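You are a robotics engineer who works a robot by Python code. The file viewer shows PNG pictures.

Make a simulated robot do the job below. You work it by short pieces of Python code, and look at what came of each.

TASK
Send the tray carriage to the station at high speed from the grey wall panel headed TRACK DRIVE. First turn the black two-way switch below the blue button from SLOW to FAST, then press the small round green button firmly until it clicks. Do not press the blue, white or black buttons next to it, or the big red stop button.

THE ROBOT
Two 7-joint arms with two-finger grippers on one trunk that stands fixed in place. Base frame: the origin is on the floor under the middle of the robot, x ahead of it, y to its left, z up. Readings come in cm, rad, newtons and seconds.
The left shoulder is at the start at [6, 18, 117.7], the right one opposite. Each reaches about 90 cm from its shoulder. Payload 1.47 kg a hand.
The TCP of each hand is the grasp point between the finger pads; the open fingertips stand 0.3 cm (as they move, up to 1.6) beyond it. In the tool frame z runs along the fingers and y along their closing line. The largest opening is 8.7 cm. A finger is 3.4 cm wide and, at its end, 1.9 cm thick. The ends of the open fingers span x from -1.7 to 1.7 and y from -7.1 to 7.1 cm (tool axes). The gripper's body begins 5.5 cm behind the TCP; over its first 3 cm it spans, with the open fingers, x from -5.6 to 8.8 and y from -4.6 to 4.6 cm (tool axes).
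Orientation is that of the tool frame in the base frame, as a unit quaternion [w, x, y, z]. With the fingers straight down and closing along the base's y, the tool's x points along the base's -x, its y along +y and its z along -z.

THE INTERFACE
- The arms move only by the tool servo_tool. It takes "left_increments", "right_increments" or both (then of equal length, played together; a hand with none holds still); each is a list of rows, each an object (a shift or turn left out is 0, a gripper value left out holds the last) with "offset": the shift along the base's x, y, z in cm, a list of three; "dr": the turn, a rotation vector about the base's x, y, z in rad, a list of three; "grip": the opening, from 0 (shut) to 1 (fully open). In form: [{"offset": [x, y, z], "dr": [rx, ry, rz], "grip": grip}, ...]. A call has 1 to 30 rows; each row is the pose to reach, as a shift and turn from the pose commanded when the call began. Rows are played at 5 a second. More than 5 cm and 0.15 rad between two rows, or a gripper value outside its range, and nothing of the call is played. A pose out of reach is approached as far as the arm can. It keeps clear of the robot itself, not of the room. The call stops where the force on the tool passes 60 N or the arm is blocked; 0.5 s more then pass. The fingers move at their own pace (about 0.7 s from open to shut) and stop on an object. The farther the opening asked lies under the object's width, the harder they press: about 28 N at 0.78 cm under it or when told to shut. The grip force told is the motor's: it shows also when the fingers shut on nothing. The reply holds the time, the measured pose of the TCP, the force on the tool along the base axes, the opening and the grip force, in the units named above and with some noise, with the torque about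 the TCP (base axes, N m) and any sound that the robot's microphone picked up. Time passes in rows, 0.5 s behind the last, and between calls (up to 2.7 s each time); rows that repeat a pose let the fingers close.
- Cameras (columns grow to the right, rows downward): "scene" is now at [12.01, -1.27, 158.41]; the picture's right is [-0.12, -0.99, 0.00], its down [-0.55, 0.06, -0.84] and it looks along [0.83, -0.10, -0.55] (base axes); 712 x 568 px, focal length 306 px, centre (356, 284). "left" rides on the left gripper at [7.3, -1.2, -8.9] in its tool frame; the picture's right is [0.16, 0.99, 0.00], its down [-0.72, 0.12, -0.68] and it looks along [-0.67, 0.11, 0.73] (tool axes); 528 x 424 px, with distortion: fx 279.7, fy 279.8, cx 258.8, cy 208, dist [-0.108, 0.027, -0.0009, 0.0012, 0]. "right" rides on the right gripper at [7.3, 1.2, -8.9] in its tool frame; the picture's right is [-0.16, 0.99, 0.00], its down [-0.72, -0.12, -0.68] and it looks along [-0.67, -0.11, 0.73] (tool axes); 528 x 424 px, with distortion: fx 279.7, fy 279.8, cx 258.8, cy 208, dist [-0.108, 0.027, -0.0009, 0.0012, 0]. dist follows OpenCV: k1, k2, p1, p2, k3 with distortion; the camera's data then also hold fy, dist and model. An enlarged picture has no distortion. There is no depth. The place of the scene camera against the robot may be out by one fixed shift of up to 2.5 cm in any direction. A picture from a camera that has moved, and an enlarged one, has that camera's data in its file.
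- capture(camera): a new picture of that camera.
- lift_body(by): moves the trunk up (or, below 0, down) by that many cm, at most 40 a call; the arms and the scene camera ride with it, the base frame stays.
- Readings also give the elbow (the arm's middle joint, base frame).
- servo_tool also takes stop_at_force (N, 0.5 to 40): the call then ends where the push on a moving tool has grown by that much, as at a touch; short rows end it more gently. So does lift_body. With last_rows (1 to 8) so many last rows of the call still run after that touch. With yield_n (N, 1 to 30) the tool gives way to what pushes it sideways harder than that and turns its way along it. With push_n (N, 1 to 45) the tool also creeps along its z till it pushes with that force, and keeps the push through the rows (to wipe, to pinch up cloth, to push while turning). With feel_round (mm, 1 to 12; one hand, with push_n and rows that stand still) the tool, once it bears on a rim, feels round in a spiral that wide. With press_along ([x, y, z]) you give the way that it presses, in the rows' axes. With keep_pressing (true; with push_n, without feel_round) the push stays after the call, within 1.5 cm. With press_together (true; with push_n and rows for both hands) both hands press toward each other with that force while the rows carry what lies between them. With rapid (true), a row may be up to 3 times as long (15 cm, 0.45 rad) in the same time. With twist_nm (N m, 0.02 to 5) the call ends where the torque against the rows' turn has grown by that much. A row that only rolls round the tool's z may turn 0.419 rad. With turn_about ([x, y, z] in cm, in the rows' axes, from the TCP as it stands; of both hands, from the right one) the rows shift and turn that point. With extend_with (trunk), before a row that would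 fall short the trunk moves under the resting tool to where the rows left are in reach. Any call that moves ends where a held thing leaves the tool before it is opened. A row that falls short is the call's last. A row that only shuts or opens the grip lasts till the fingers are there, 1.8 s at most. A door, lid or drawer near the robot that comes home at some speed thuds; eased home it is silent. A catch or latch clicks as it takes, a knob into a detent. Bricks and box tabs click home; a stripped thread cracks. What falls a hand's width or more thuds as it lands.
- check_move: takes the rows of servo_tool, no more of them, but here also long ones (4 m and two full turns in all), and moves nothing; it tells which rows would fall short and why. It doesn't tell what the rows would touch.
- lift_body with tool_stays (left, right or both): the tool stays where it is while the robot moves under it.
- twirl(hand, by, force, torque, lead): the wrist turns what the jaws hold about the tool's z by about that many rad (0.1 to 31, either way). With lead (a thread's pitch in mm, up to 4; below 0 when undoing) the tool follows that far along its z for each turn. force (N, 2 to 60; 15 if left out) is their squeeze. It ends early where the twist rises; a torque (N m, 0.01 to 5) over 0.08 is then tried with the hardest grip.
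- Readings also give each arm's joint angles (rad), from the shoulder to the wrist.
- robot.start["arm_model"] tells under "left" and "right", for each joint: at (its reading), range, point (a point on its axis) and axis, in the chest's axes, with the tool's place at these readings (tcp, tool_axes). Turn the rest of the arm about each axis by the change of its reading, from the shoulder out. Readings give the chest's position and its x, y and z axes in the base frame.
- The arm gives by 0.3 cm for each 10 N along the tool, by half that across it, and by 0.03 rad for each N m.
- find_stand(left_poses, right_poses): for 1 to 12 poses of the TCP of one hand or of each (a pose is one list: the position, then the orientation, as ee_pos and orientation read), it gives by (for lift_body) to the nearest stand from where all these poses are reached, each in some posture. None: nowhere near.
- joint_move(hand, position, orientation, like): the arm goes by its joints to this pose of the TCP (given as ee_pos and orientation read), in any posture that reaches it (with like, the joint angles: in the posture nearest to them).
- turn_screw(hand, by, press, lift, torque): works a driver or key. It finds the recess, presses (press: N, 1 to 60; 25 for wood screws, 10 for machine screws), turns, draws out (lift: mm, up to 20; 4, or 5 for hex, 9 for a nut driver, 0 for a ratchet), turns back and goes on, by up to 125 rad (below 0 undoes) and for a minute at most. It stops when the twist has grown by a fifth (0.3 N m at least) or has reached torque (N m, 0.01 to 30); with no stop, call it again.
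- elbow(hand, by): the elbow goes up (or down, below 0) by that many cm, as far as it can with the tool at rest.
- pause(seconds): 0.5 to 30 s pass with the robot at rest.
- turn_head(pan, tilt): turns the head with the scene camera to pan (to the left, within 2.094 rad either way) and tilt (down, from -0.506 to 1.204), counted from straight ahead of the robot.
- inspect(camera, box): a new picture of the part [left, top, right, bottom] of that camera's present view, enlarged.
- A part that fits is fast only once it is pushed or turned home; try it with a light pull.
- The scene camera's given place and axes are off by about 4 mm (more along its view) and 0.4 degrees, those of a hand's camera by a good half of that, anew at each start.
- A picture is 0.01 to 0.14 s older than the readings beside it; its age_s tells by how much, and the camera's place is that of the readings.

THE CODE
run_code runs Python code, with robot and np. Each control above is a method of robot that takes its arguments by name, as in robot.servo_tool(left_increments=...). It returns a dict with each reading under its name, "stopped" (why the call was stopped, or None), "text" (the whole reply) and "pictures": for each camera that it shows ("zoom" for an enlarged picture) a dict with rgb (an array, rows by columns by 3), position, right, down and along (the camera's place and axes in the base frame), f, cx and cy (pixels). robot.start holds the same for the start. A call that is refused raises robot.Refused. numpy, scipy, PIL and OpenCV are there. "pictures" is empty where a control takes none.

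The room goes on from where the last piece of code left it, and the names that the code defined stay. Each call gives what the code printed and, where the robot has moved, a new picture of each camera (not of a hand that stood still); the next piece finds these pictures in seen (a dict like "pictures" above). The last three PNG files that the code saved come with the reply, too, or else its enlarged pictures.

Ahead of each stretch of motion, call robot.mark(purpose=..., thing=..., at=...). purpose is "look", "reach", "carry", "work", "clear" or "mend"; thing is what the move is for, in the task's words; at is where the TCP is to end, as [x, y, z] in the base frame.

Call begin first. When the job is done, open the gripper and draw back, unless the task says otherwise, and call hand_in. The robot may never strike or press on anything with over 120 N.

Request:
begin()

```text
The code runs in /workdir/runs/start0.
t: 0.0
left_ee_pos: [41.81, 36.98, 141.85]
left_orientation: [0.001, 0.001, 1.0, 0.0]
left_wrist_force: [-0.1, -0.3, 0.2]
left_wrist_torque: [0.0, 0.03, -0.02]
left_grip_width: 8.68
left_finger_force: 0.1
left_joint angles: [0.136, 0.005, 0.058, 1.349, -0.354, 1.747, -0.15]
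left_elbow: [9.85, 30.9, 151.62]
right_ee_pos: [46.19, -3.69, 139.81]
right_orientation: [0.0, -0.001, 1.0, 0.0]
right_wrist_force: [-0.7, 0.4, -0.2]
right_wrist_torque: [-0.01, 0.0, -0.04]
right_grip_width: 8.65
right_finger_force: 0.0
right_joint angles: [-0.571, 0.321, 0.038, 1.346, -0.298, 1.677, 0.606]
right_elbow: [18.84, -21.61, 151.63]
trunk travel left (down, up): [-17.6, 5.4]
chest position: [3.05, -0.06, 117.76]
chest axes: [[1.0, 0.0004, 0.0], [-0.0004, 1.0, 0.0], [0.0, 0.0, 1.0]]
head pan, tilt: [-0.115, 0.581]
at 0 s; pictures: scene, right, left
```

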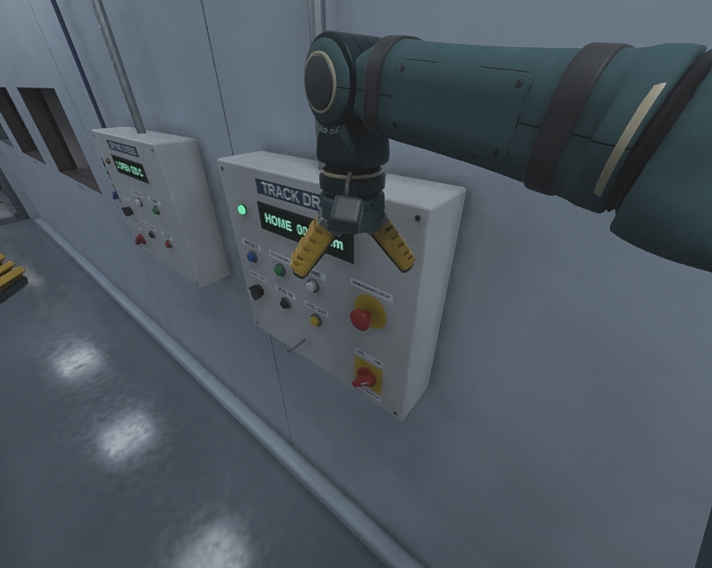

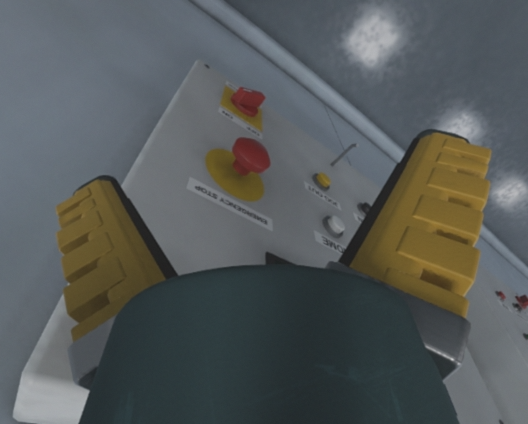

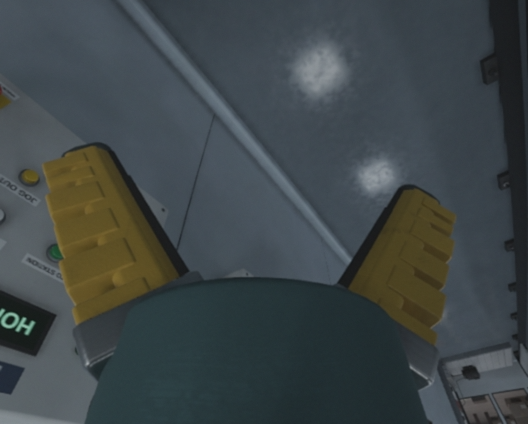

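```python
import numpy as np, cv2
from PIL import Image
np.set_printoptions(precision=3,suppress=True)
S=robot.start
print(S.keys())
for k,p in S['pictures'].items():
    print(k,{a:b for a,b in p.items() if a!='rgb'})
print(S['arm_model'])
z1=robot.inspect(camera='scene',box=[230,225,350,345])['pictures']['zoom']
z2=robot.inspect(camera='scene',box=[200,140,480,430])['pictures']['zoom']
z3=robot.inspect(camera='scene',box=[235,260,285,310])['pictures']['zoom']
for p in (z1,z2,z3): print({a:b for a,b in p.items() if a!='rgb'},p['rgb'].shape)
```

```text
dict_keys(['stopped', 'text', 't', 'left_ee_pos', 'left_orientation', 'left_wrist_force', 'left_wrist_torque', 'left_grip_width', 'left_finger_force', 'left_joint angles', 'left_elbow', 'right_ee_pos', 'right_orientation', 'right_wrist_force', 'right_wrist_torque', 'right_grip_width', 'right_finger_force', 'right_joint angles', 'right_elbow', 'trunk travel left (down, up)', 'chest position', 'chest axes', 'head pan, tilt', 'pictures', 'arm_model'])
scene {'position': array([ 12.01,  -1.27, 158.41]), 'right': array([-0.115, -0.993,  0.   ]), 'down': array([-0.545,  0.063, -0.836]), 'along': array([ 0.83 , -0.096, -0.549]), 'f': 305.5, 'cx': 356.0, 'cy': 284.0, 'age_s': 0.045}
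right {'position': array([ 39.08,  -2.57, 148.61]), 'right': array([ 0.158,  0.988, -0.001]), 'down': array([ 0.725, -0.116,  0.679]), 'along': array([ 0.67 , -0.107, -0.735]), 'f': 279.7, 'cx': 258.8, 'cy': 208.0, 'fy': 279.8, 'dist': array([-0.108,  0.027, -0.001,  0.001,  0.   ]), 'model': 'radial', 'age_s': 0.034}
left {'position': array([ 34.56,  35.62, 150.65]), 'right': array([-0.16 ,  0.987, -0.   ]), 'down': array([0.723, 0.117, 0.68 ]), 'along': array([ 0.672,  0.109, -0.733]), 'f': 279.7, 'cx': 258.8, 'cy': 208.0, 'fy': 279.8, 'dist': array([-0.108,  0.027, -0.001,  0.001,  0.   ]), 'model': 'radial', 'age_s': 0.02}
{'left': {'at': [0.13683, 0.00524, 0.0569, 1.34862, -0.35483, 1.74707, -0.14957], 'range': [[-2.25147, 2.25147], [-1.46608, 2.05949], [-2.56563, 2.56563], [0.03491, 2.56563], [-2.86234, 2.86234], [-2.00713, 2.00713], [-3.00197, 3.00197]], 'point': [[3.0, 12.29, -15.56], [3.0, 17.97, 0.0], [3.06, 21.72, 10.26], [6.93, 30.75, 34.06], [16.59, 33.53, 39.41], [38.83, 36.89, 43.42], [38.83, 36.89, 36.42]], 'axis': [[0.0, 0.3429, 0.9394], [-0.1364, 0.9306, -0.3397], [-0.0052, -0.3436, -0.9391], [-0.0799, 0.9363, -0.3421], [-0.9735, -0.1471, -0.1754], [-0.1494, 0.9888, -0.0001], [0.0, 0.0001, 1.0]], 'slides': [False, False, False, False, False, False, False], 'tcp': [38.83, 36.89, 24.18], 'tool_axes': [[-1.0, -0.0004, 0.0], [-0.0004, 1.0, -0.0001], [0.0, -0.0001, -1.0]]}, 'right': {'at': [-0.57125, 0.32044, 0.03805, 1.34478, -0.29863, 1.67779, 0.60633], 'range': [[-2.25147, 2.25147], [-1.46608, 2.05949], [-2.56563, 2.56563], [0.03491, 2.56563], [-2.86234, 2.86234], [-2.00713, 2.00713], [-3.00197, 3.00197]], 'point': [[3.0, -12.29, -15.56], [3.0, -17.97, 0.0], [5.89, -19.78, 10.37], [15.56, -21.67, 34.17], [24.66, -16.7, 38.88], [43.32, -3.75, 41.32], [43.32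, -3.75, 34.32]], 'axis': [[0.0, 0.3429, -0.9394], [-0.5406, 0.7902, 0.2885], [0.265, -0.1655, 0.95], [-0.5707, 0.7672, 0.2928], [0.8169, 0.5669, 0.1068], [-0.5702, 0.8215, 0.0003], [-0.0002, 0.0002, -1.0]], 'slides': [False, False, False, False, False, False, False], 'tcp': [43.32, -3.75, 22.08], 'tool_axes': [[-1.0, -0.0003, 0.0002], [-0.0003, 1.0, 0.0002], [-0.0002, 0.0002, -1.0]]}}
{'position': array([ 12.01,  -1.27, 158.41]), 'right': array([-0.115, -0.993,  0.   ]), 'down': array([-0.545,  0.063, -0.836]), 'along': array([ 0.83 , -0.096, -0.549]), 'f': 1446.1, 'cx': 668.4, 'cy': 279.3, 'age_s': 0.045} (568, 712, 3)
{'position': array([ 12.01,  -1.27, 158.41]), 'right': array([-0.115, -0.993,  0.   ]), 'down': array([-0.545,  0.063, -0.836]), 'along': array([ 0.83 , -0.096, -0.549]), 'f': 598.4, 'cx': 387.3, 'cy': 282.0, 'age_s': 0.045} (568, 712, 3)
{'position': array([ 12.01,  -1.27, 158.41]), 'right': array([-0.115, -0.993,  0.   ]), 'down': array([-0.545,  0.063, -0.836]), 'along': array([ 0.83 , -0.096, -0.549]), 'f': 3470.6, 'cx': 1446.6, 'cy': 272.6, 'age_s': 0.045} (568, 712, 3)
at 0 s; pictures: 002_zoom.png, 003_zoom.png, 004_zoom.png
```

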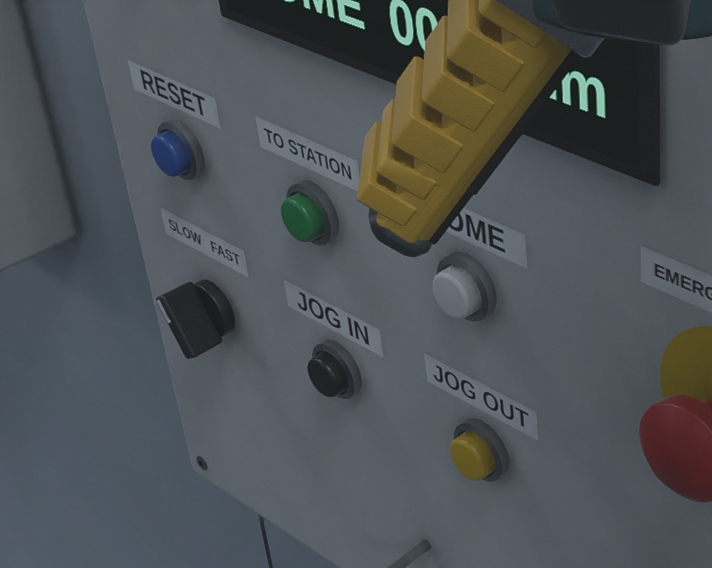

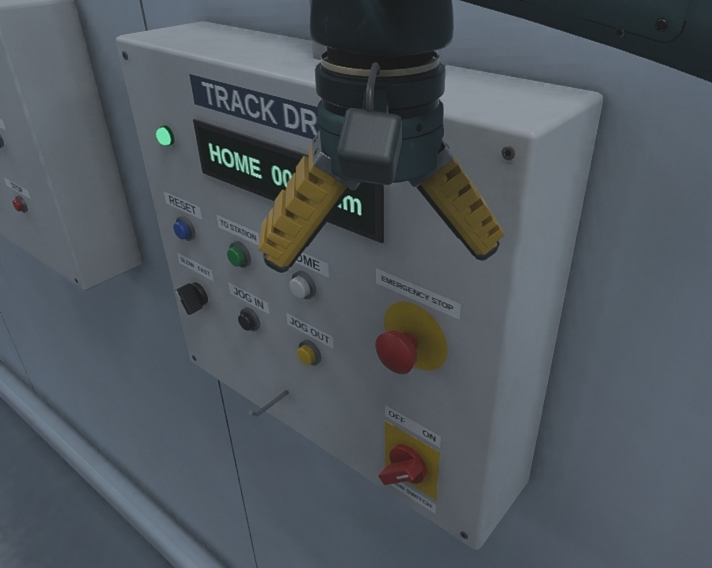

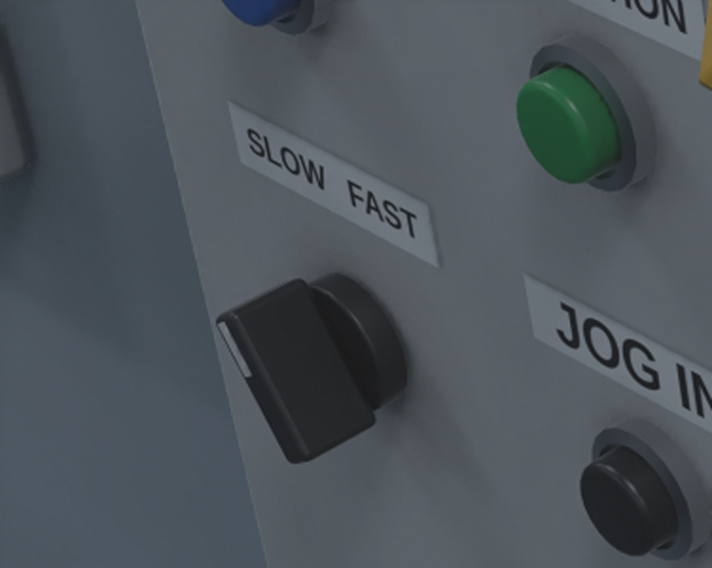

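```python
r1=robot.inspect(camera='right',box=[170,40,410,270])['pictures']['zoom']
l1=robot.inspect(camera='left',box=[0,130,200,300])['pictures']['zoom']
r2=robot.inspect(camera='right',box=[290,135,400,255])['pictures']['zoom']
for p in (r1,l1,r2): print({a:b for a,b in p.items() if a!='rgb'},p['rgb'].shape)
```

```text
{'position': array([ 39.08,  -2.57, 148.61]), 'right': array([ 0.158,  0.988, -0.001]), 'down': array([ 0.725, -0.116,  0.679]), 'along': array([ 0.67 , -0.107, -0.735]), 'f': 488.6, 'cx': 204.8, 'cy': 312.6, 'age_s': 0.034} (425, 528, 3)
{'position': array([ 34.56,  35.62, 150.65]), 'right': array([-0.16 ,  0.987, -0.   ]), 'down': array([0.723, 0.117, 0.68 ]), 'along': array([ 0.672,  0.109, -0.733]), 'f': 635.5, 'cx': 655.6, 'cy': 193.8, 'age_s': 0.02} (425, 528, 3)
{'position': array([ 39.08,  -2.57, 148.61]), 'right': array([ 0.158,  0.988, -0.001]), 'down': array([ 0.725, -0.116,  0.679]), 'along': array([ 0.67 , -0.107, -0.735]), 'f': 960.4, 'cx': -40.0, 'cy': 258.5, 'age_s': 0.034} (425, 528, 3)
at 0 s; pictures: 005_zoom.png, 006_zoom.png, 007_zoom.png
```

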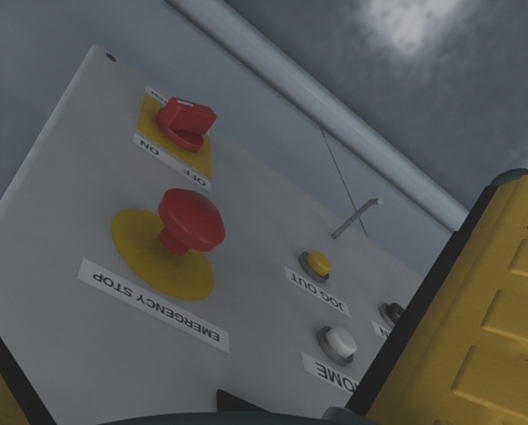

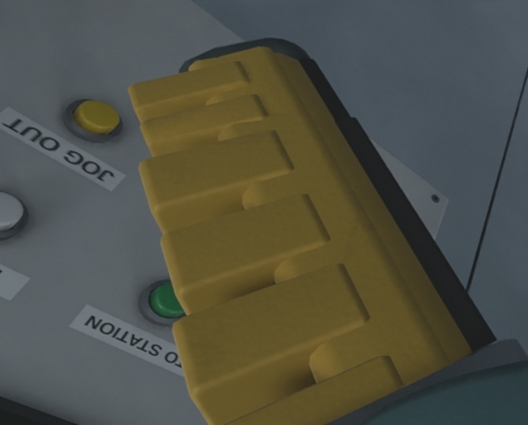

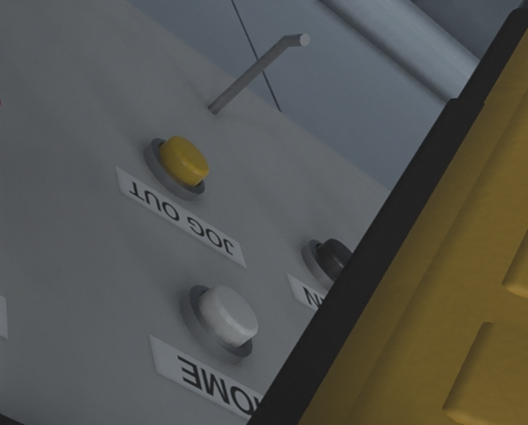

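```python
def ray(p,u,v):
    if 'dist' in p and p['dist'] is not None:
        K=np.array([[p['f'],0,p['cx']],[0,p['fy'],p['cy']],[0,0,1]])
        x,y=cv2.undistortPoints(np.array([[[u,v]]],float),K,np.array(p['dist']))[0,0]
    else:
        x,y=(u-p['cx'])/p['f'],(v-p['cy'])/p['f']
    d=np.array(p['along'])+x*np.array(p['right'])+y*np.array(p['down'])
    return np.array(p['position'],float),d/np.linalg.norm(d)
def tri(*rs):
    A=np.zeros((3,3));b=np.zeros(3)
    for o,d in rs:
        M=np.eye(3)-np.outer(d,d);A+=M;b+=M@o
    X=np.linalg.solve(A,b)
    return X,[round(float(np.linalg.norm(np.cross(X-o,d))),2) for o,d in rs]
def proj(p,X):
    d=np.array(X)-p['position'];z=d@p['along']
    x,y=d@p['right']/z,d@p['down']/z
    if 'dist' in p:
        k=p['dist'];r=x*x+y*y;s=1+k[0]*r+k[1]*r*r;x*=s;y*=s
    return np.array([p['cx']+p['f']*x,p['cy']+p['f']*y])
print('yellow RL',tri(ray(r2,187,157),ray(l1,98,114)))
print('yellow all',tri(ray(r2,187,157),ray(l1,98,114),ray(z1,468,458)))
# JOG OUT label corners: TL,TR,BR,BL as upright
print('JO TL',tri(ray(r2,247,267),ray(l1,111,190)),tri(ray(r2,247,267),ray(l1,111,190),ray(z1,424,353)))
print('JO BL',tri(ray(r2,240,245),ray(l1,126,175)),tri(ray(r2,240,245),ray(l1,126,175),ray(z1,427,381)))
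print('JO TR',tri(ray(r2,120,190),ray(z1,537,411)))
print('JO BR',tri(ray(r2,116,166),ray(z1,537,439)))
print('screw BL',tri(ray(l1,435,198),ray(z1,202,463)))
print('screw BR',tri(ray(r1,111,57),ray(z2,464,535)))
print('TS TR',tri(ray(l1,69,325),ray(z1,356,159)))
print('TS BR',tri(ray(l1,87,305),ray(z1,359,192)))
print('home BR',tri(ray(r2,149,335),ray(z1,527,267)))
print('ES TL',tri(ray(r1,229,352),ray(z2,376,268)))
print('ES TR',tri(ray(r1,78,279),ray(z2,461,303)))
print('hook base',tri(ray(r2,212,109),ray(z2,287,392)))
print('hook tip',tri(ray(r2,304,40),ray(z2,251,411)))
print('green',tri(ray(l1,168,298),ray(z1,298,218)))
```

```text
yellow RL (array([ 64.826,   3.048, 116.019]), [0.2, 0.2])
yellow all (array([ 65.139,   2.549, 115.006]), [0.64, 0.65, 0.97])
JO TL (array([ 67.967,   4.853, 119.796]), [0.19, 0.19]) (array([ 68.309,   4.37 , 118.909]), [0.65, 0.62, 0.99])
JO BL (array([ 68.039,   4.878, 118.289]), [0.14, 0.14]) (array([ 68.391,   4.383, 117.304]), [0.71, 0.61, 1.06])
JO TR (array([ 65.007,  -0.611, 116.803]), [0.71, 0.71])
JO BR (array([ 65.138,  -0.549, 115.01 ]), [0.68, 0.68])
screw BL (array([84.852, 19.612, 99.575]), [0.75, 0.75])
screw BR (array([ 51.244, -14.048,  97.806]), [0.44, 0.44])
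TS TR (array([ 71.127,   6.071, 127.607]), [0.59, 0.59])
TS BR (array([ 71.143,   6.116, 125.993]), [0.68, 0.68])
home BR (array([ 65.267,  -0.563, 124.697]), [0.76, 0.76])
ES TL (array([ 62.844,  -5.392, 126.614]), [0.63, 0.63])
ES TR (array([ 55.406, -12.821, 126.769]), [0.28, 0.28])
hook base (array([ 70.666,   5.77 , 103.812]), [0.72, 0.72])
hook tip (array([ 65.598,   9.745, 106.034]), [0.74, 0.74])
green (array([ 72.555,   9.262, 123.983]), [0.68, 0.68])
at 0 s; pictures: none, as the robot has not moved
```

```python
l2=robot.inspect(camera='left',box=[0,230,110,400])['pictures']['zoom']
l3=robot.inspect(camera='left',box=[0,60,100,240])['pictures']['zoom']
z4=robot.inspect(camera='scene',box=[280,180,425,295])['pictures']['zoom']
for p in (l2,l3,z4): print({a:b for a,b in p.items() if a!='rgb'},p['rgb'].shape)
```

```text
{'position': array([ 34.56,  35.62, 150.65]), 'right': array([-0.16 ,  0.987, -0.   ]), 'down': array([0.723, 0.117, 0.68 ]), 'along': array([ 0.672,  0.109, -0.733]), 'f': 615.7, 'cx': 668.8, 'cy': -50.2, 'age_s': 0.02} (425, 528, 3)
{'position': array([ 34.56,  35.62, 150.65]), 'right': array([-0.16 ,  0.987, -0.   ]), 'down': array([0.723, 0.117, 0.68 ]), 'along': array([ 0.672,  0.109, -0.733]), 'f': 596.5, 'cx': 647.9, 'cy': 349.6, 'age_s': 0.02} (425, 528, 3)
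{'position': array([ 12.01,  -1.27, 158.41]), 'right': array([-0.115, -0.993,  0.   ]), 'down': array([-0.545,  0.063, -0.836]), 'along': array([ 0.83 , -0.096, -0.549]), 'f': 1500.2, 'cx': 373.2, 'cy': 512.3, 'age_s': 0.045} (568, 712, 3)
at 0 s; pictures: 008_zoom.png, 009_zoom.png, 010_zoom.png
```

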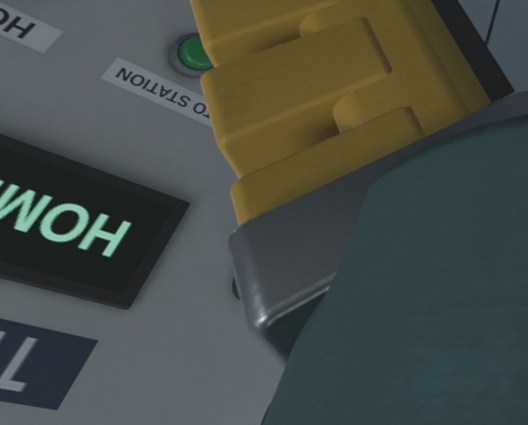

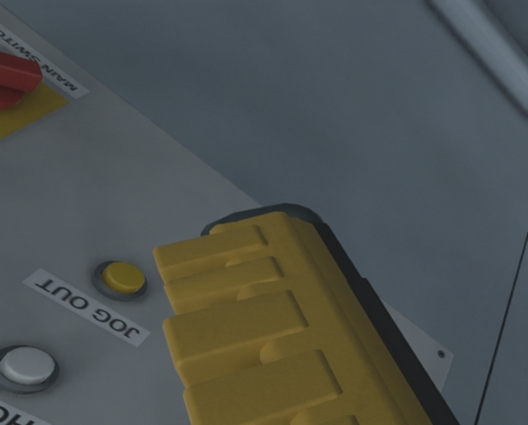

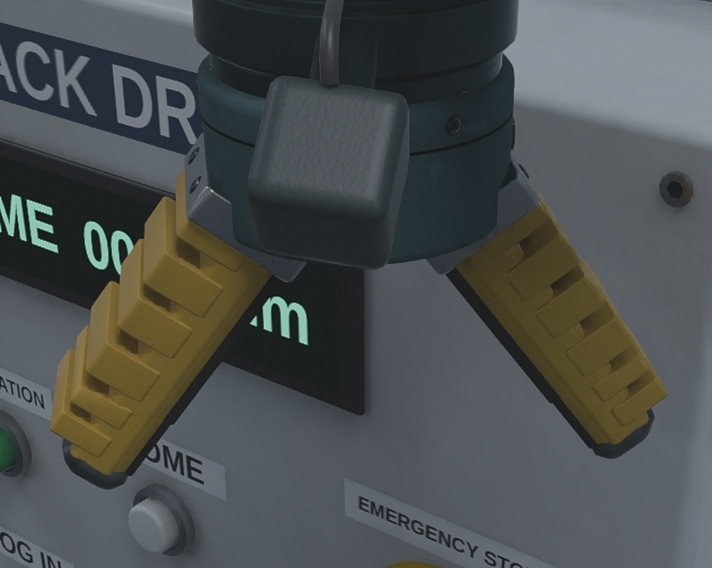

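```python
from scipy.optimize import least_squares
from scipy.spatial.transform import Rotation as Rot
obs={ # name:(height or None, [(cam,pic,u,v)])
'JOTL':(0,[('r',r2,247,267),('l',l1,111,190),('l',l3,138,347),('s',z1,424,353)]),
'JOBL':(0,[('r',r2,240,245),('l',l1,126,175),('l',l3,151,333),('s',z1,427,381)]),
'JOTR':(0,[('r',r2,120,190),('l',l3,22,282),('s',z1,537,411)]),
'JOBR':(0,[('r',r2,116,166),('l',l3,40,268),('s',z1,537,439)]),
'sBL':(0.1,[('l',l1,435,198),('s',z1,202,463)]),
'sBR':(0.1,[('r',r1,111,57),('s',z2,464,535)]),
'TSTR':(0,[('l',l2,100,77),('s',z1,357,161)]),
'TSBR':(0,[('l',l2,117,57),('s',z1,359,192)]),
'HBR':(0,[('r',r2,149,335),('s',z1,527,267)]),
'ESTL':(0,[('r',r1,229,352),('s',z4,345,478)]),
'ESTR':(0,[('r',r1,78,279),('s',z2,461,303)]),
'JIBR':(0,[('r',r2,287,273),('s',z1,383,357)]),
'TDTL':(0,[('l',l2,58,409),('s',z2,190,74)]),
'TDBL':(0,[('l',l2,98,340),('s',z2,195,104)]),
'yellow':(None,[('r',r2,187,157),('l',l3,124,275),('s',z1,468,458)]),
'white':(None,[('r',r2,233,311),('l',l3,28,364),('s',z1,452,293)]),
'green':(None,[('l',l2,199,51),('s',z1,298,218)]),
'hooktip':(None,[('r',r2,304,40),('s',z2,251,411)]),
}
names=list(obs)
def adj(p,c):
    q=dict(p);R=Rot.from_rotvec(c[3:]).as_matrix()
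    q['position']=p['position']+c[:3]
    for k in('right','down','along'):q[k]=R@p[k]
    return q
def res(x):
    C={'s':x[0:6],'l':x[6:12],'r':x[12:18]};th,d=x[18:20]
    n=np.array([np.cos(th),np.sin(th),0]);out=[]
    out+=list(C['s'][:3]/1.5)+list(C['s'][3:]/0.006)
    for k in'lr':out+=list(C[k][:3]/0.22)+list(C[k][3:]/0.004)
    for i,nm in enumerate(names):
        X=x[20+3*i:23+3*i];h,o=obs[nm]
        if h is not None:out.append((X@n-d-h)/0.05)
        for c,p,u,v in o:out+=list((proj(adj(p,C[c]),X)-[u,v])/1.3)
    return np.array(out)
x0=np.r_[np.zeros(18),np.radians(135),-44.6,np.concatenate([tri(*[ray(p,u,v) for c,p,u,v in obs[k][1]])[0] for k in names])]
f=least_squares(res,x0,loss='soft_l1');x=f.x
cov=np.linalg.inv(f.jac.T@f.jac);sd=np.sqrt(np.diag(cov))
print(f.cost,x[:18].reshape(3,6),np.degrees(x[18]),np.degrees(sd[18]),x[19])
n=np.array([np.cos(x[18]),np.sin(x[18]),0]);D=x[19];ur=np.cross([0,0,1],n);print(n,ur)
for i,nm in enumerate(names):
    X=x[20+3*i:23+3*i];print(nm,X,round(X@n-D,2),round(X@ur,2),sd[20+3*i:23+3*i])
CS=x[:6].copy();CL=x[6:12].copy()
def onpl(p,u,v,h=0):
    o,d=ray(p,u,v);return o+d*(D+h-o@n)/(d@n)
def pc(X):return np.array([X@ur,X[2],X@n-D])
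def W(a,z,h):return ur*a+n*(D+h)+np.array([0,0,z])
a3=adj(z3,CS);a1=adj(z1,CS)
for nm,uv in dict(TL=(228,100),TR=(429,204),BR=(440,268),BL=(241,162)).items():print(nm,pc(onpl(a3,*uv)))
for h in(1,1.3):print('blue',pc(onpl(a1,167,154,h)),'green',pc(onpl(a3,558,126,h)),'blk',pc(onpl(a3,617,506,h)))
for h in(2.5,3,3.5,4):
    A,B=pc(onpl(a3,223,316,h)),pc(onpl(a3,295,461,h));print(h,A,B,(A+B)/2,np.degrees(np.arctan2((A-B)[0],(A-B)[1])))
```

```text
6.7728073060197955 [[ 1.448  1.096  0.439 -0.001 -0.002  0.001]
 [-0.19  -0.008  0.021 -0.001  0.002 -0.002]
 [ 0.146 -0.011 -0.03   0.001 -0.001 -0.   ]] 135.1273311062446 0.3715837970403153 -44.726519991552806
[-0.709  0.706  0.   ] [-0.706 -0.709  0.   ]
JOTL [ 67.854   4.774 119.874] 0.01 -51.26 [0.423 0.221 0.384]
JOBL [ 67.884   4.792 118.362] -0.0 -51.29 [0.424 0.222 0.4  ]
JOTR [ 62.966  -0.172 119.88 ] -0.02 -44.3 [0.382 0.24  0.384]
JOBR [ 62.971  -0.139 118.356] 0.0 -44.33 [0.382 0.241 0.398]
sBL [ 82.869  19.979 102.133] 0.09 -72.63 [0.629 0.258 0.637]
sBR [ 50.393 -12.63  102.187] 0.1 -26.6 [0.313 0.35  0.635]
TSTR [ 69.952   6.879 128.831] 0.01 -54.23 [0.438 0.214 0.308]
TSBR [ 69.966   6.921 127.311] 0.03 -54.27 [0.441 0.217 0.323]
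HBR [ 62.968  -0.152 127.339] -0.0 -44.32 [0.389 0.234 0.32 ]
ESTL [ 58.738  -4.394 130.618] 0.0 -38.33 [0.355 0.259 0.292]
ESTR [ 52.461 -10.706 130.754] -0.0 -29.43 [0.312 0.31  0.308]
JIBR [ 69.991   6.905 118.318] -0.0 -54.27 [0.458 0.224 0.417]
TDTL [ 75.221  12.152 143.869] -0.01 -61.68 [0.487 0.208 0.224]
TDBL [ 75.191  12.127 140.957] -0.0 -61.64 [0.488 0.208 0.237]
yellow [ 64.633   3.005 116.198] 1.04 -47.73 [0.402 0.23  0.423]
white [ 64.665   3.039 125.155] 1.04 -47.78 [0.391 0.221 0.33 ]
green [ 71.486  10.038 125.277] 1.15 -57.55 [0.462 0.21  0.342]
hooktip [ 64.535   9.685 108.658] 5.82 -52.39 [0.543 0.269 0.72 ]
TL [-71.061 120.394   0.   ]
TR [-64.093 120.412   0.   ]
BR [-64.131 118.803  -0.   ]
BL [-71.09  118.793   0.   ]
blue [-67.631 125.131   1.   ] green [-57.752 125.113   1.   ] blk [-57.832 116.057   1.   ]
blue [-67.118 125.428   1.3  ] green [-57.326 125.41    1.3  ] blk [-57.405 116.434   1.3  ]
2.5 [-68.803 116.949   2.5  ] [-67.186 113.798   2.5  ] [-67.994 115.373   2.5  ] -27.165942740267383
3 [-67.89  117.592   3.   ] [-66.298 114.49    3.   ] [-67.094 116.041   3.   ] -27.16594274026804
3.5 [-66.978 118.235   3.5  ] [-65.411 115.181   3.5  ] [-66.194 116.708   3.5  ] -27.16594274026787
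4 [-66.066 118.879   4.   ] [-64.523 115.873   4.   ] [-65.294 117.376   4.   ] -27.165942740267695
at 0 s; pictures: none, as the robot has not moved
```

```python
up=np.array([0,0,1.])
def Rt(phi):
    ph=np.radians(phi);p=np.cos(ph)*up+np.sin(ph)*ur
    zt=-n;xt=-p;return Rot.from_matrix(np.c_[xt,np.cross(zt,xt),zt])
def Q(q):return Rot.from_quat([q[1],q[2],q[3],q[0]])
def toq(R):q=R.as_quat();return [q[3],q[0],q[1],q[2]]
def row(P0,R0,P,R,g=None):
    r={'offset':[float(v) for v in P-P0],'dr':[float(v) for v in (R*R0.inv()).as_rotvec()]}
    if g is not None:r['grip']=float(g)
    return r
P0=np.array(S['left_ee_pos']);R0=Q(S['left_orientation'])
P1=W(-67.6,116.1,10.5);R1=Rt(-28)
rv=(R1*R0.inv()).as_rotvec();print(P1,rv,np.linalg.norm(rv),np.linalg.norm(P1-P0))
def ease(N,a=0.25):
    t=np.arange(1,N+1)/N;v=1/(1-a)
    return np.where(t<a,v*t*t/(2*a),np.where(t>1-a,1-v*(1-t)**2/(2*a),v*(t-a/2)))
rows1=[row(P0,R0,P0+s*(P1-P0),Rot.from_rotvec(s*rv)*R0,1-0.5*s) for s in ease(20)]
more=[row(P0,R0,*a) for a in[(W(-67.6,116.1,2.7),Rt(-28)),(W(-67.6,116.1,2.7),Rt(0)),(W(-67.6,116.1,2.7),Rt(45)),(W(-67.6,116.1,7),Rt(30)),(W(-57.7,125.2,6),Rt(30)),(W(-57.7,125.2,2),Rt(30))]]
print(robot.check_move(left_increments=rows1+more)['text'])
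```

```text
[ 71.95   23.759 116.1  ] [-0.937 -1.265 -0.23 ] 1.590440703653695 41.788326777151106
every row is in reach
at 0 s; pictures: scene
```

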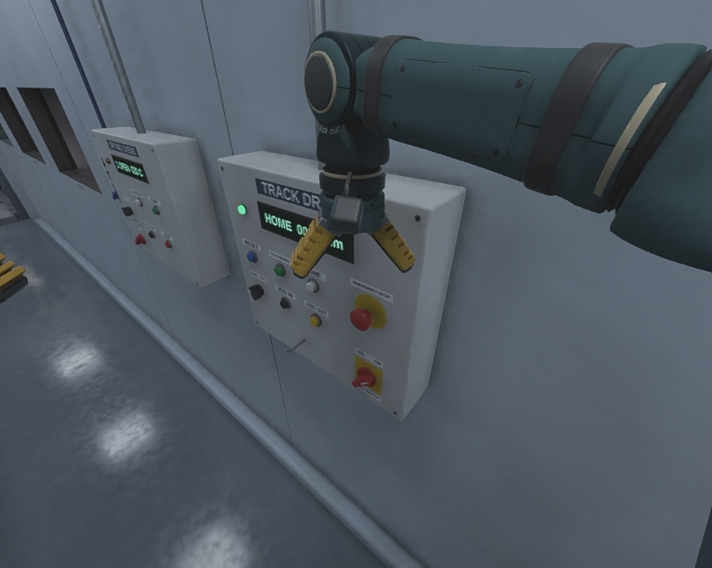

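```python
robot.mark(purpose='reach',thing='black two-way switch',at=[float(v) for v in W(-67.6,116.1,2.7)])
r=robot.servo_tool(left_increments=rows1)
print(r['text'])
Pc,Rc=P1,R1
p=robot.capture(camera='left')['pictures']['left']
c=proj(p,W(-67.6,116.1,2));print(c,proj(p,W(-57.7,125.2,1)))
k1=robot.inspect(camera='left',box=[int(c[0]-65),int(max(0,c[1]-55)),int(c[0]+65),int(c[1]+55)])['pictures']['zoom']
k2=robot.inspect(camera='left',box=[0,0,380,300])['pictures']['zoom']
```

```text
t: 4.5
left_ee_pos: [72.0, 23.57, 115.94]
left_orientation: [0.568, 0.103, 0.701, -0.418]
left_wrist_force: [0.4, -0.1, -0.3]
left_wrist_torque: [0.02, 0.03, 0.02]
left_grip_width: 4.5
left_finger_force: 3.8
left_joint angles: [0.585, 0.782, 0.372, 1.529, 1.517, 0.859, -2.025]
left_elbow: [30.23, 39.58, 134.88]
right_ee_pos: [46.2, -3.68, 139.81]
right_orientation: [0.0, -0.001, 1.0, 0.0]
right_wrist_force: [0.4, 0.3, -0.6]
right_wrist_torque: [0.01, 0.0, 0.01]
right_grip_width: 8.65
right_finger_force: 0.0
right_joint angles: [-0.571, 0.321, 0.038, 1.344, -0.298, 1.677, 0.606]
right_elbow: [18.84, -21.61, 151.63]
left joints allow a turn about the tool's z of: [1.047, -4.887]
trunk travel left (down, up): [-17.6, 5.4]
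chest position: [3.06, -0.05, 117.76]
chest axes: [[1.0, 0.0, -0.0001], [0.0, 1.0, -0.0001], [0.0001, 0.0001, 1.0]]
head pan, tilt: [-0.115, 0.581]
[257.408 114.843] [ 73.923 129.912]
at 5 s; pictures: scene, left, 015_zoom.png, 016_zoom.png
```

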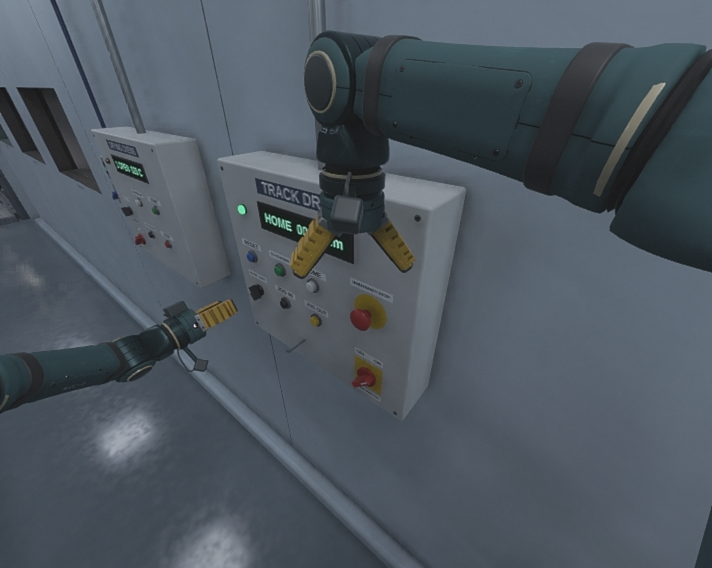

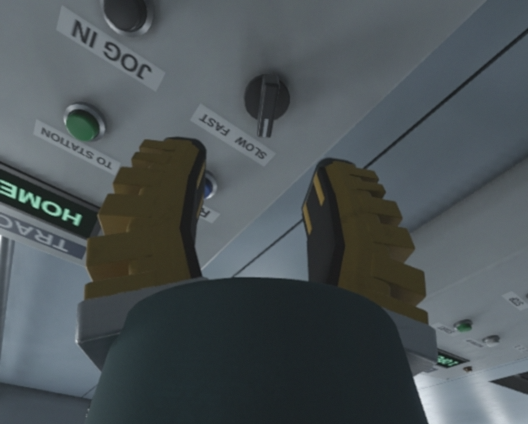

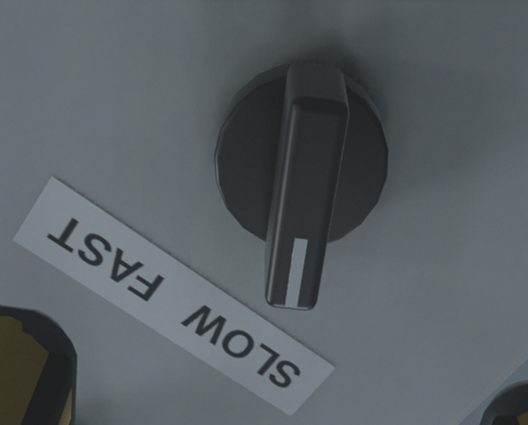

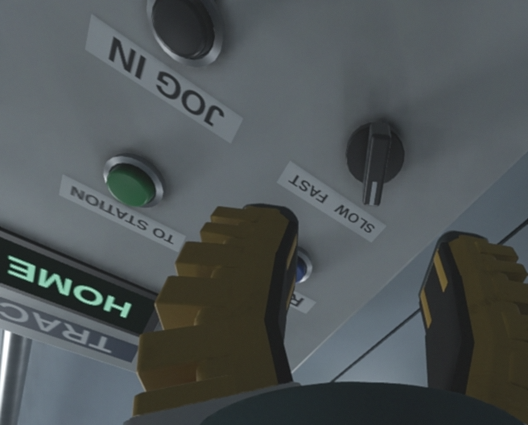

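```python
RL0=Q(S['left_orientation']);RL1=Q(r['left_orientation'])
for p_ in(l1,l2,l3):p_['R']=RL0
for p_ in(k1,k2):p_['R']=RL1
obs['TSTR'][1].append(('l',k2,59,197));obs['TSBR'][1].append(('l',k2,62,175))
obs['JIBR'][1].append(('l',k2,90,12));obs['green'][1].append(('l',k2,129,188))
obs.update({
'JITR':(0,[('l',k2,85,48),('s',z1,380,329)]),
'JITL':(0,[('l',k2,232,143),('s',z1,283,280),('s',z3,523,273)]),
'JIBL':(0,[('l',k2,243,118),('s',z1,288,306),('s',z3,534,336)]),
'SFTL':(0,[('l',k1,291,416),('s',z3,228,100)]),
'SFTR':(0,[('l',k1,12,239),('s',z3,429,204)]),
'SFBR':(0,[('l',k1,52,176),('s',z3,440,268)]),
'SFBL':(0,[('l',k1,336,367),('s',z3,241,162)]),
'mkT':(None,[('l',k1,292,306),('s',z3,221,323)]),
'mkB':(None,[('l',k1,301,239),('s',z3,248,376)]),
})
names=list(obs)
def adjh(p,c):
    if 'R' in p:c=np.r_[p['R'].apply(c[:3]),p['R'].apply(c[3:])]
    return adj(p,c)
def res(x):
    C={'s':x[0:6],'l':x[6:12],'r':x[12:18]};th,d=x[18:20]
    n=np.array([np.cos(th),np.sin(th),0]);out=[]
    out+=list(C['s'][:3]/1.5)+list(C['s'][3:]/0.006)
    for k in'lr':out+=list(C[k][:3]/0.18)+list(C[k][3:]/0.004)
    for i,nm in enumerate(names):
        X=x[20+3*i:23+3*i];h,o=obs[nm]
        if h is not None:out.append((X@n-d-h)/0.05)
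        for c,p,u,v in o:out+=list((proj(adjh(p,C[c].copy()),X)-[u,v])/1.5)
    return np.array(out)
x0=np.r_[x[:6],np.zeros(12),x[18:20],np.concatenate([tri(*[ray(adj(p,CS) if c=='s' else p,u,v) for c,p,u,v in obs[k][1]])[0] for k in names])]
f=least_squares(res,x0,loss='soft_l1');x=f.x
sd=np.sqrt(np.diag(np.linalg.inv(f.jac.T@f.jac)))
print(f.cost,x[:18].reshape(3,6),np.degrees(x[18]),np.degrees(sd[18]),x[19])
PT={}
for i,nm in enumerate(names):
    X=x[20+3*i:23+3*i];PT[nm]=X;print(nm,X,pc(X),sd[20+3*i:23+3*i])
ak=adjh(k1,x[6:12].copy())
h0=pc(PT['SFBL'])[2];hk=pc((PT['mkT']+PT['mkB'])/2)[2]
print('knob face',[pc(onpl(ak,u,v,hk)) for u,v in[(293,99),(346,101),(268,306),(317,308)]])
A,B=pc(onpl(ak,292.5,308,hk)),pc(onpl(ak,319.5,99,hk));print((A+B)/2,np.degrees(np.arctan2(*(A-B)[:2])))
for hh in(.6,.8,1):
    E=np.array([pc(onpl(ak,u,v,h0+hh))[:2] for u,v in[(216,160),(224,205),(245,230),(264,241),(335,241),(368,213),(386,178),(386,140),(370,105),(252,90),(228,118)]])
    s=np.linalg.lstsq(np.c_[2*E,np.ones(len(E))],(E**2).sum(1),rcond=None)[0];print(hh,s[:2],np.sqrt(s[2]+s[:2]@s[:2]))
print('tcp',pc(np.array(r['left_ee_pos'])),(RL1*R1.inv()).as_rotvec())
```

```text
9.390349460480774 [[ 1.373  1.034  0.495 -0.001 -0.002 -0.001]
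 [ 0.093  0.032  0.007 -0.001  0.002  0.   ]
 [ 0.223 -0.102 -0.048 -0.001 -0.002 -0.002]] 135.07443007699192 0.24753104541916826 -45.02503016515738
JOTL [ 68.254   4.68  119.561] [-51.472 119.561  -0.341] [0.148 0.156 0.184]
JOBL [ 68.284   4.699 118.035] [-51.507 118.035  -0.349] [0.149 0.157 0.196]
JOTR [ 63.315  -0.303 119.562] [-44.456 119.562  -0.357] [0.15  0.162 0.191]
JOBR [ 63.324  -0.27  118.02 ] [-44.486 118.02   -0.341] [0.149 0.163 0.196]
sBL [ 83.422  20.013 101.66 ] [-73.04  101.66   -0.273] [0.22  0.198 0.308]
sBR [ 50.599 -12.881 101.697] [-26.571 101.697  -0.219] [0.198 0.228 0.448]
TSTR [ 70.377   6.811 128.62 ] [-54.48  128.62   -0.343] [0.134 0.152 0.147]
TSBR [ 70.369   6.826 127.066] [-54.485 127.066  -0.327] [0.133 0.154 0.151]
HBR [ 63.314  -0.284 127.095] [-44.469 127.095  -0.343] [0.163 0.159 0.17 ]
ESTL [ 59.043  -4.561 130.401] [-38.425 130.401  -0.334] [0.168 0.171 0.163]
ESTR [ 52.691 -10.933 130.537] [-29.428 130.537  -0.328] [0.179 0.196 0.195]
JIBR [ 70.339   6.786 118.024] [-54.436 118.024  -0.334] [0.135 0.156 0.175]
TDTL [ 75.659  12.089 143.761] [-61.947 143.761  -0.362] [0.16  0.152 0.112]
TDBL [ 75.633  12.067 140.825] [-61.913 140.825  -0.359] [0.16  0.153 0.118]
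yellow [ 65.006   2.898 115.844] [-47.917 115.844   0.703] [0.174 0.163 0.219]
white [ 65.028   2.935 124.893] [-47.96  124.893   0.714] [0.158 0.155 0.159]
green [ 72.127   9.955 124.889] [-57.943 124.889   0.635] [0.144 0.16  0.161]
hooktip [ 64.884   9.624 108.262] [-52.598 108.262   5.535] [0.454 0.246 0.66 ]
JITR [ 70.371   6.78  119.601] [-54.454 119.601  -0.36 ] [0.134 0.156 0.171]
JITL [ 75.324  11.755 119.569] [-61.474 119.569  -0.36 ] [0.145 0.148 0.167]
JIBL [ 75.287  11.739 118.02 ] [-61.437 118.02   -0.345] [0.145 0.148 0.171]
SFTL [ 82.337  18.788 120.113] [-71.406 120.113  -0.368] [0.166 0.153 0.164]
SFTR [ 77.405  13.834 120.115] [-64.416 120.115  -0.368] [0.143 0.147 0.161]
SFBR [ 77.405  13.856 118.518] [-64.431 118.518  -0.353] [0.144 0.148 0.164]
SFBL [ 82.329  18.794 118.516] [-71.405 118.516  -0.358] [0.169 0.154 0.167]
mkT [ 78.474  18.902 116.77 ] [-68.762 116.77    2.45 ] [0.157 0.151 0.168]
mkB [ 77.986  18.457 115.678] [-68.102 115.678   2.482] [0.157 0.151 0.17 ]
knob face [array([-66.609, 113.978,   2.466]), array([-67.281, 113.508,   2.466]), array([-68.417, 117.018,   2.466]), array([-69.136, 116.526,   2.466])]
[-67.862 115.26    2.466] -31.22711014113362
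0.6 [-67.936 115.366] 1.5838188836176594
0.8 [-67.884 115.308] 1.5670052748537497
1 [-67.831 115.25 ] 1.5501916660815942
tcp [-67.502 115.94   10.331] [0.003 0.003 0.003]
at 5 s; pictures: none, as the robot has not moved
```

```python
from scipy.spatial.transform import Slerp
P2=W(-67.93,115.38,2.5);R2=Rt(-30.5)
sl=Slerp([0,1],Rot.concatenate([Rc,R2]))
a0=pc(Pc);a2=pc(P2);rows=[]
for s in ease(9):
    s=min(1,s);sl_=min(1,s*1.6)
    rows.append(row(Pc,Rc,W(a0[0]+sl_*(a2[0]-a0[0]),a0[1]+sl_*(a2[1]-a0[1]),a0[2]+s*(a2[2]-a0[2])),sl(sl_),0.5-0.17*sl_))
print(robot.check_move(left_increments=rows+[row(Pc,Rc,P2,Rt(a)) for a in range(-22,43,8)])['text'])
robot.mark(purpose='reach',thing='black two-way switch',at=[float(v) for v in P2])
r=robot.servo_tool(left_increments=rows,stop_at_force=6)
def rep(r):
    print('\n'.join(l for l in r['text'].split('\n') if not l.startswith(('right','chest','head','trunk'))))
    xt=Q(r['left_orientation']).apply([-1,0,0])
    print('stopped',r['stopped'],'pc',pc(np.array(r['left_ee_pos'])),'phi',np.degrees(np.arctan2(xt@ur,xt[2])),'Fn',np.array(r['left_wrist_force'])@n,'Tn',np.array(r['left_wrist_torque'])@n)
rep(r);Pc,Rc=P2,R2
k3=robot.inspect(camera='left',box=[170,110,350,270])['pictures']['zoom']
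z5=robot.inspect(camera='scene',box=[215,260,295,325])['pictures']['zoom']
```

```text
every row is in reach
t: 8.3
left_ee_pos: [77.8, 18.29, 115.43]
left_orientation: [0.559, 0.088, 0.701, -0.433]
left_wrist_force: [-0.4, -0.5, -0.2]
left_wrist_torque: [-0.02, 0.0, 0.0]
left_grip_width: 3.11
left_finger_force: 4.2
left_joint angles: [0.452, 0.927, 0.375, 1.321, 1.506, 0.771, -1.923]
left_elbow: [34.65, 36.14, 131.43]
left joints allow a turn about the tool's z of: [1.047, -4.887]
stopped None pc [-67.852 115.43    2.496] phi -30.6061083145091 Fn -0.06929621167042527 Tn 0.0141735294084006
at 8 s; pictures: scene, left, 020_zoom.png, 021_zoom.png
```

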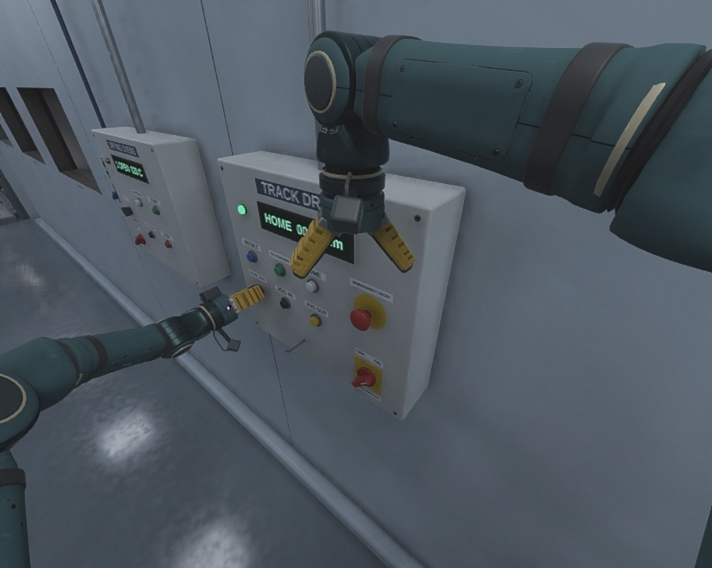

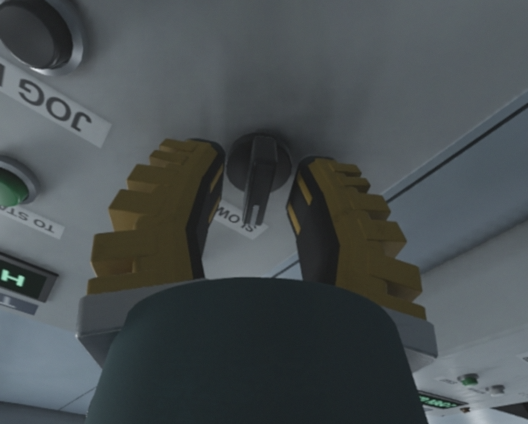

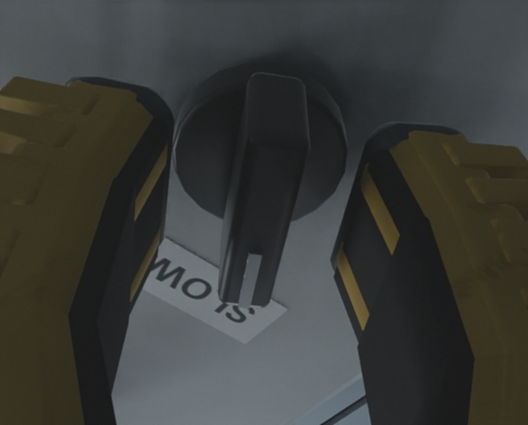

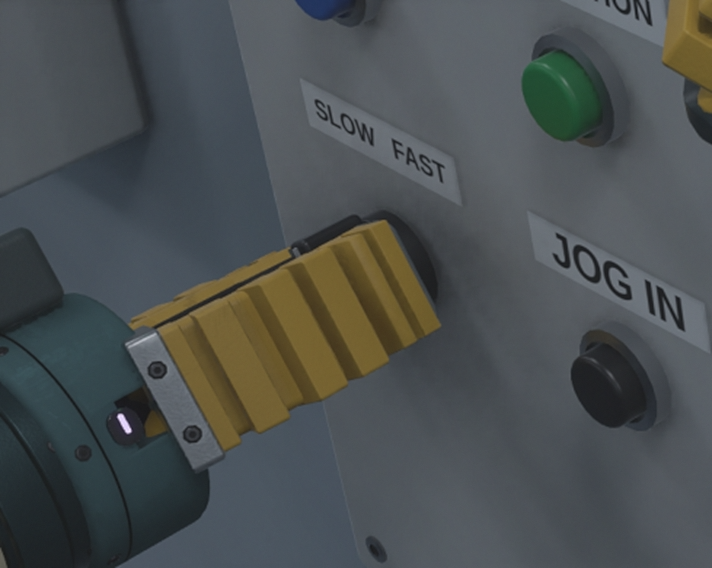

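```python
k3['R']=Q(r['left_orientation']);ak3=adjh(k3,x[6:12].copy())
print('mark',pc(tri(ray(ak3,254,255),ray(adj(z3,x[:6]),248,376))[0]),pc(PT['mkB']))
robot.mark(purpose='work',thing='black two-way switch',at=[float(v) for v in P2])
r=robot.servo_tool(left_increments=[{'grip':0.0}])
rep(r)
if r['stopped'] is None and 0.4<r['left_grip_width']<1.6 and np.linalg.norm(r['left_wrist_force'])<12:
    rows=[row(Pc,Rc,P2,Rt(-30.5+61*s)) for s in ease(12,0.2)]
    r=robot.servo_tool(left_increments=rows,twist_nm=0.7)
    rep(r)
k4=robot.inspect(camera='left',box=[150,100,390,290])['pictures']['zoom']
z6=robot.inspect(camera='scene',box=[215,260,295,325])['pictures']['zoom']
```

```text
mark [-68.133 115.668   2.49 ] [-68.102 115.678   2.482]
t: 9.2
left_ee_pos: [77.7, 18.42, 115.47]
left_orientation: [0.559, 0.089, 0.702, -0.433]
left_wrist_force: [-3.6, 2.5, 0.8]
left_mean force: [-1.18, 0.83, 0.12]
left_wrist_torque: [0.0, -0.01, -0.02]
left_grip_width: 0.29
left_finger_force: 28.6
left_joint angles: [0.454, 0.927, 0.375, 1.325, 1.504, 0.771, -1.925]
left_elbow: [34.51, 36.27, 131.57]
left joints allow a turn about the tool's z of: [1.047, -4.887]
stopped None pc [-67.874 115.47    2.658] phi -30.535720060600312 Fn 4.315069292704295 Tn -0.007055335996768746
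at 9 s; pictures: scene, left, 024_zoom.png, 025_zoom.png
```

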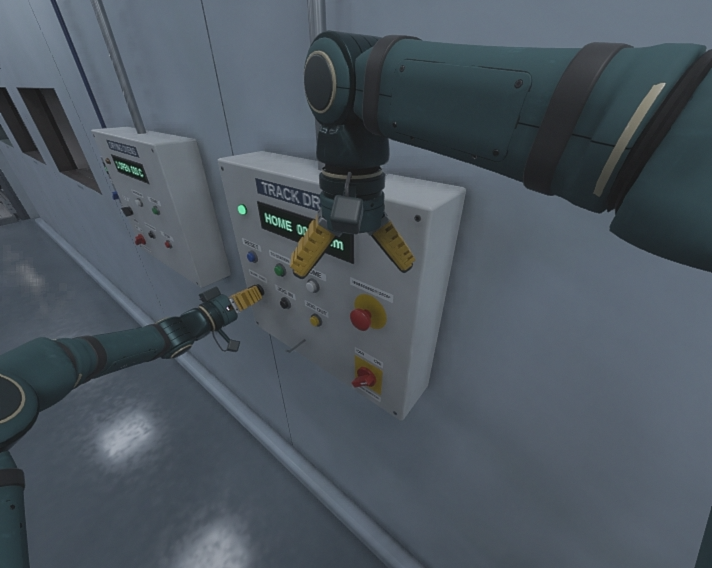

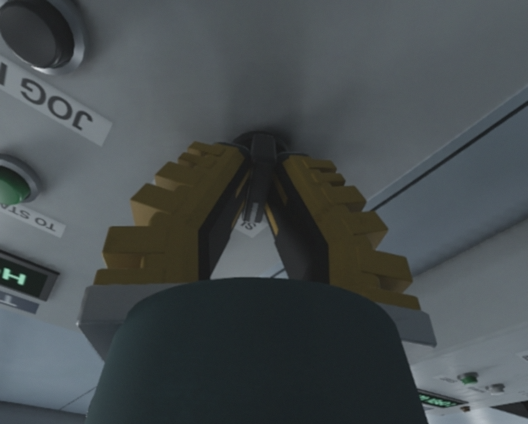

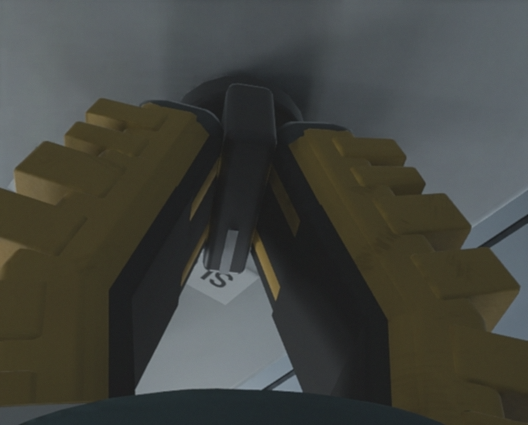

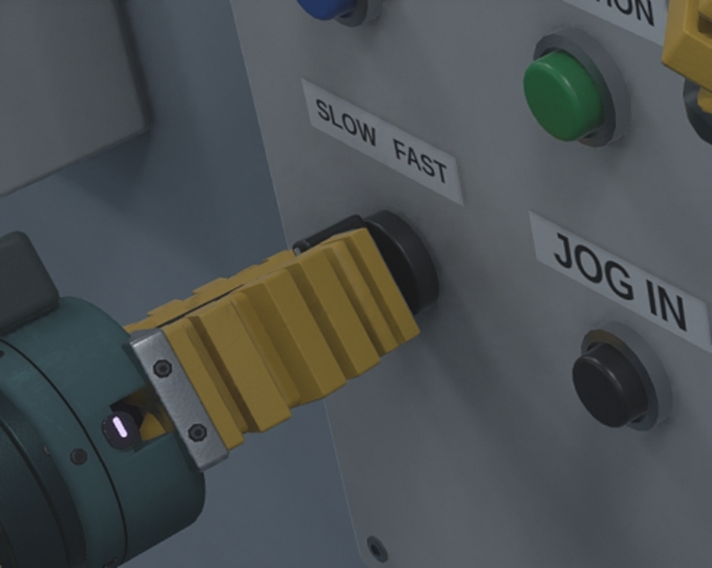

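```python
rows=[row(Pc,Rc,P2,Rt(-30.5+61*s)) for s in ease(12,0.2)]
r=robot.servo_tool(left_increments=rows,twist_nm=0.7)
rep(r)
k4=robot.inspect(camera='left',box=[150,100,390,290])['pictures']['zoom']
z6=robot.inspect(camera='scene',box=[215,260,295,325])['pictures']['zoom']
```

```text
t: 11.9
left_ee_pos: [77.8, 18.49, 115.37]
left_orientation: [0.701, 0.429, 0.562, -0.09]
left_wrist_force: [-2.9, 3.3, 0.1]
left_wrist_torque: [-0.16, -0.03, -0.06]
left_grip_width: 0.21
left_finger_force: 28.2
left_joint angles: [0.476, 0.934, 0.415, 1.325, 1.482, 0.749, -2.983]
left_elbow: [34.38, 36.28, 130.9]
left joints allow a turn about the tool's z of: [0.0, -5.934]
heard: click
stopped None pc [-67.994 115.37    2.637] phi 30.039853728240303 Fn 4.383422643151773 Tn 0.09222222727689856
at 12 s; pictures: scene, left, 028_zoom.png, 029_zoom.png
```

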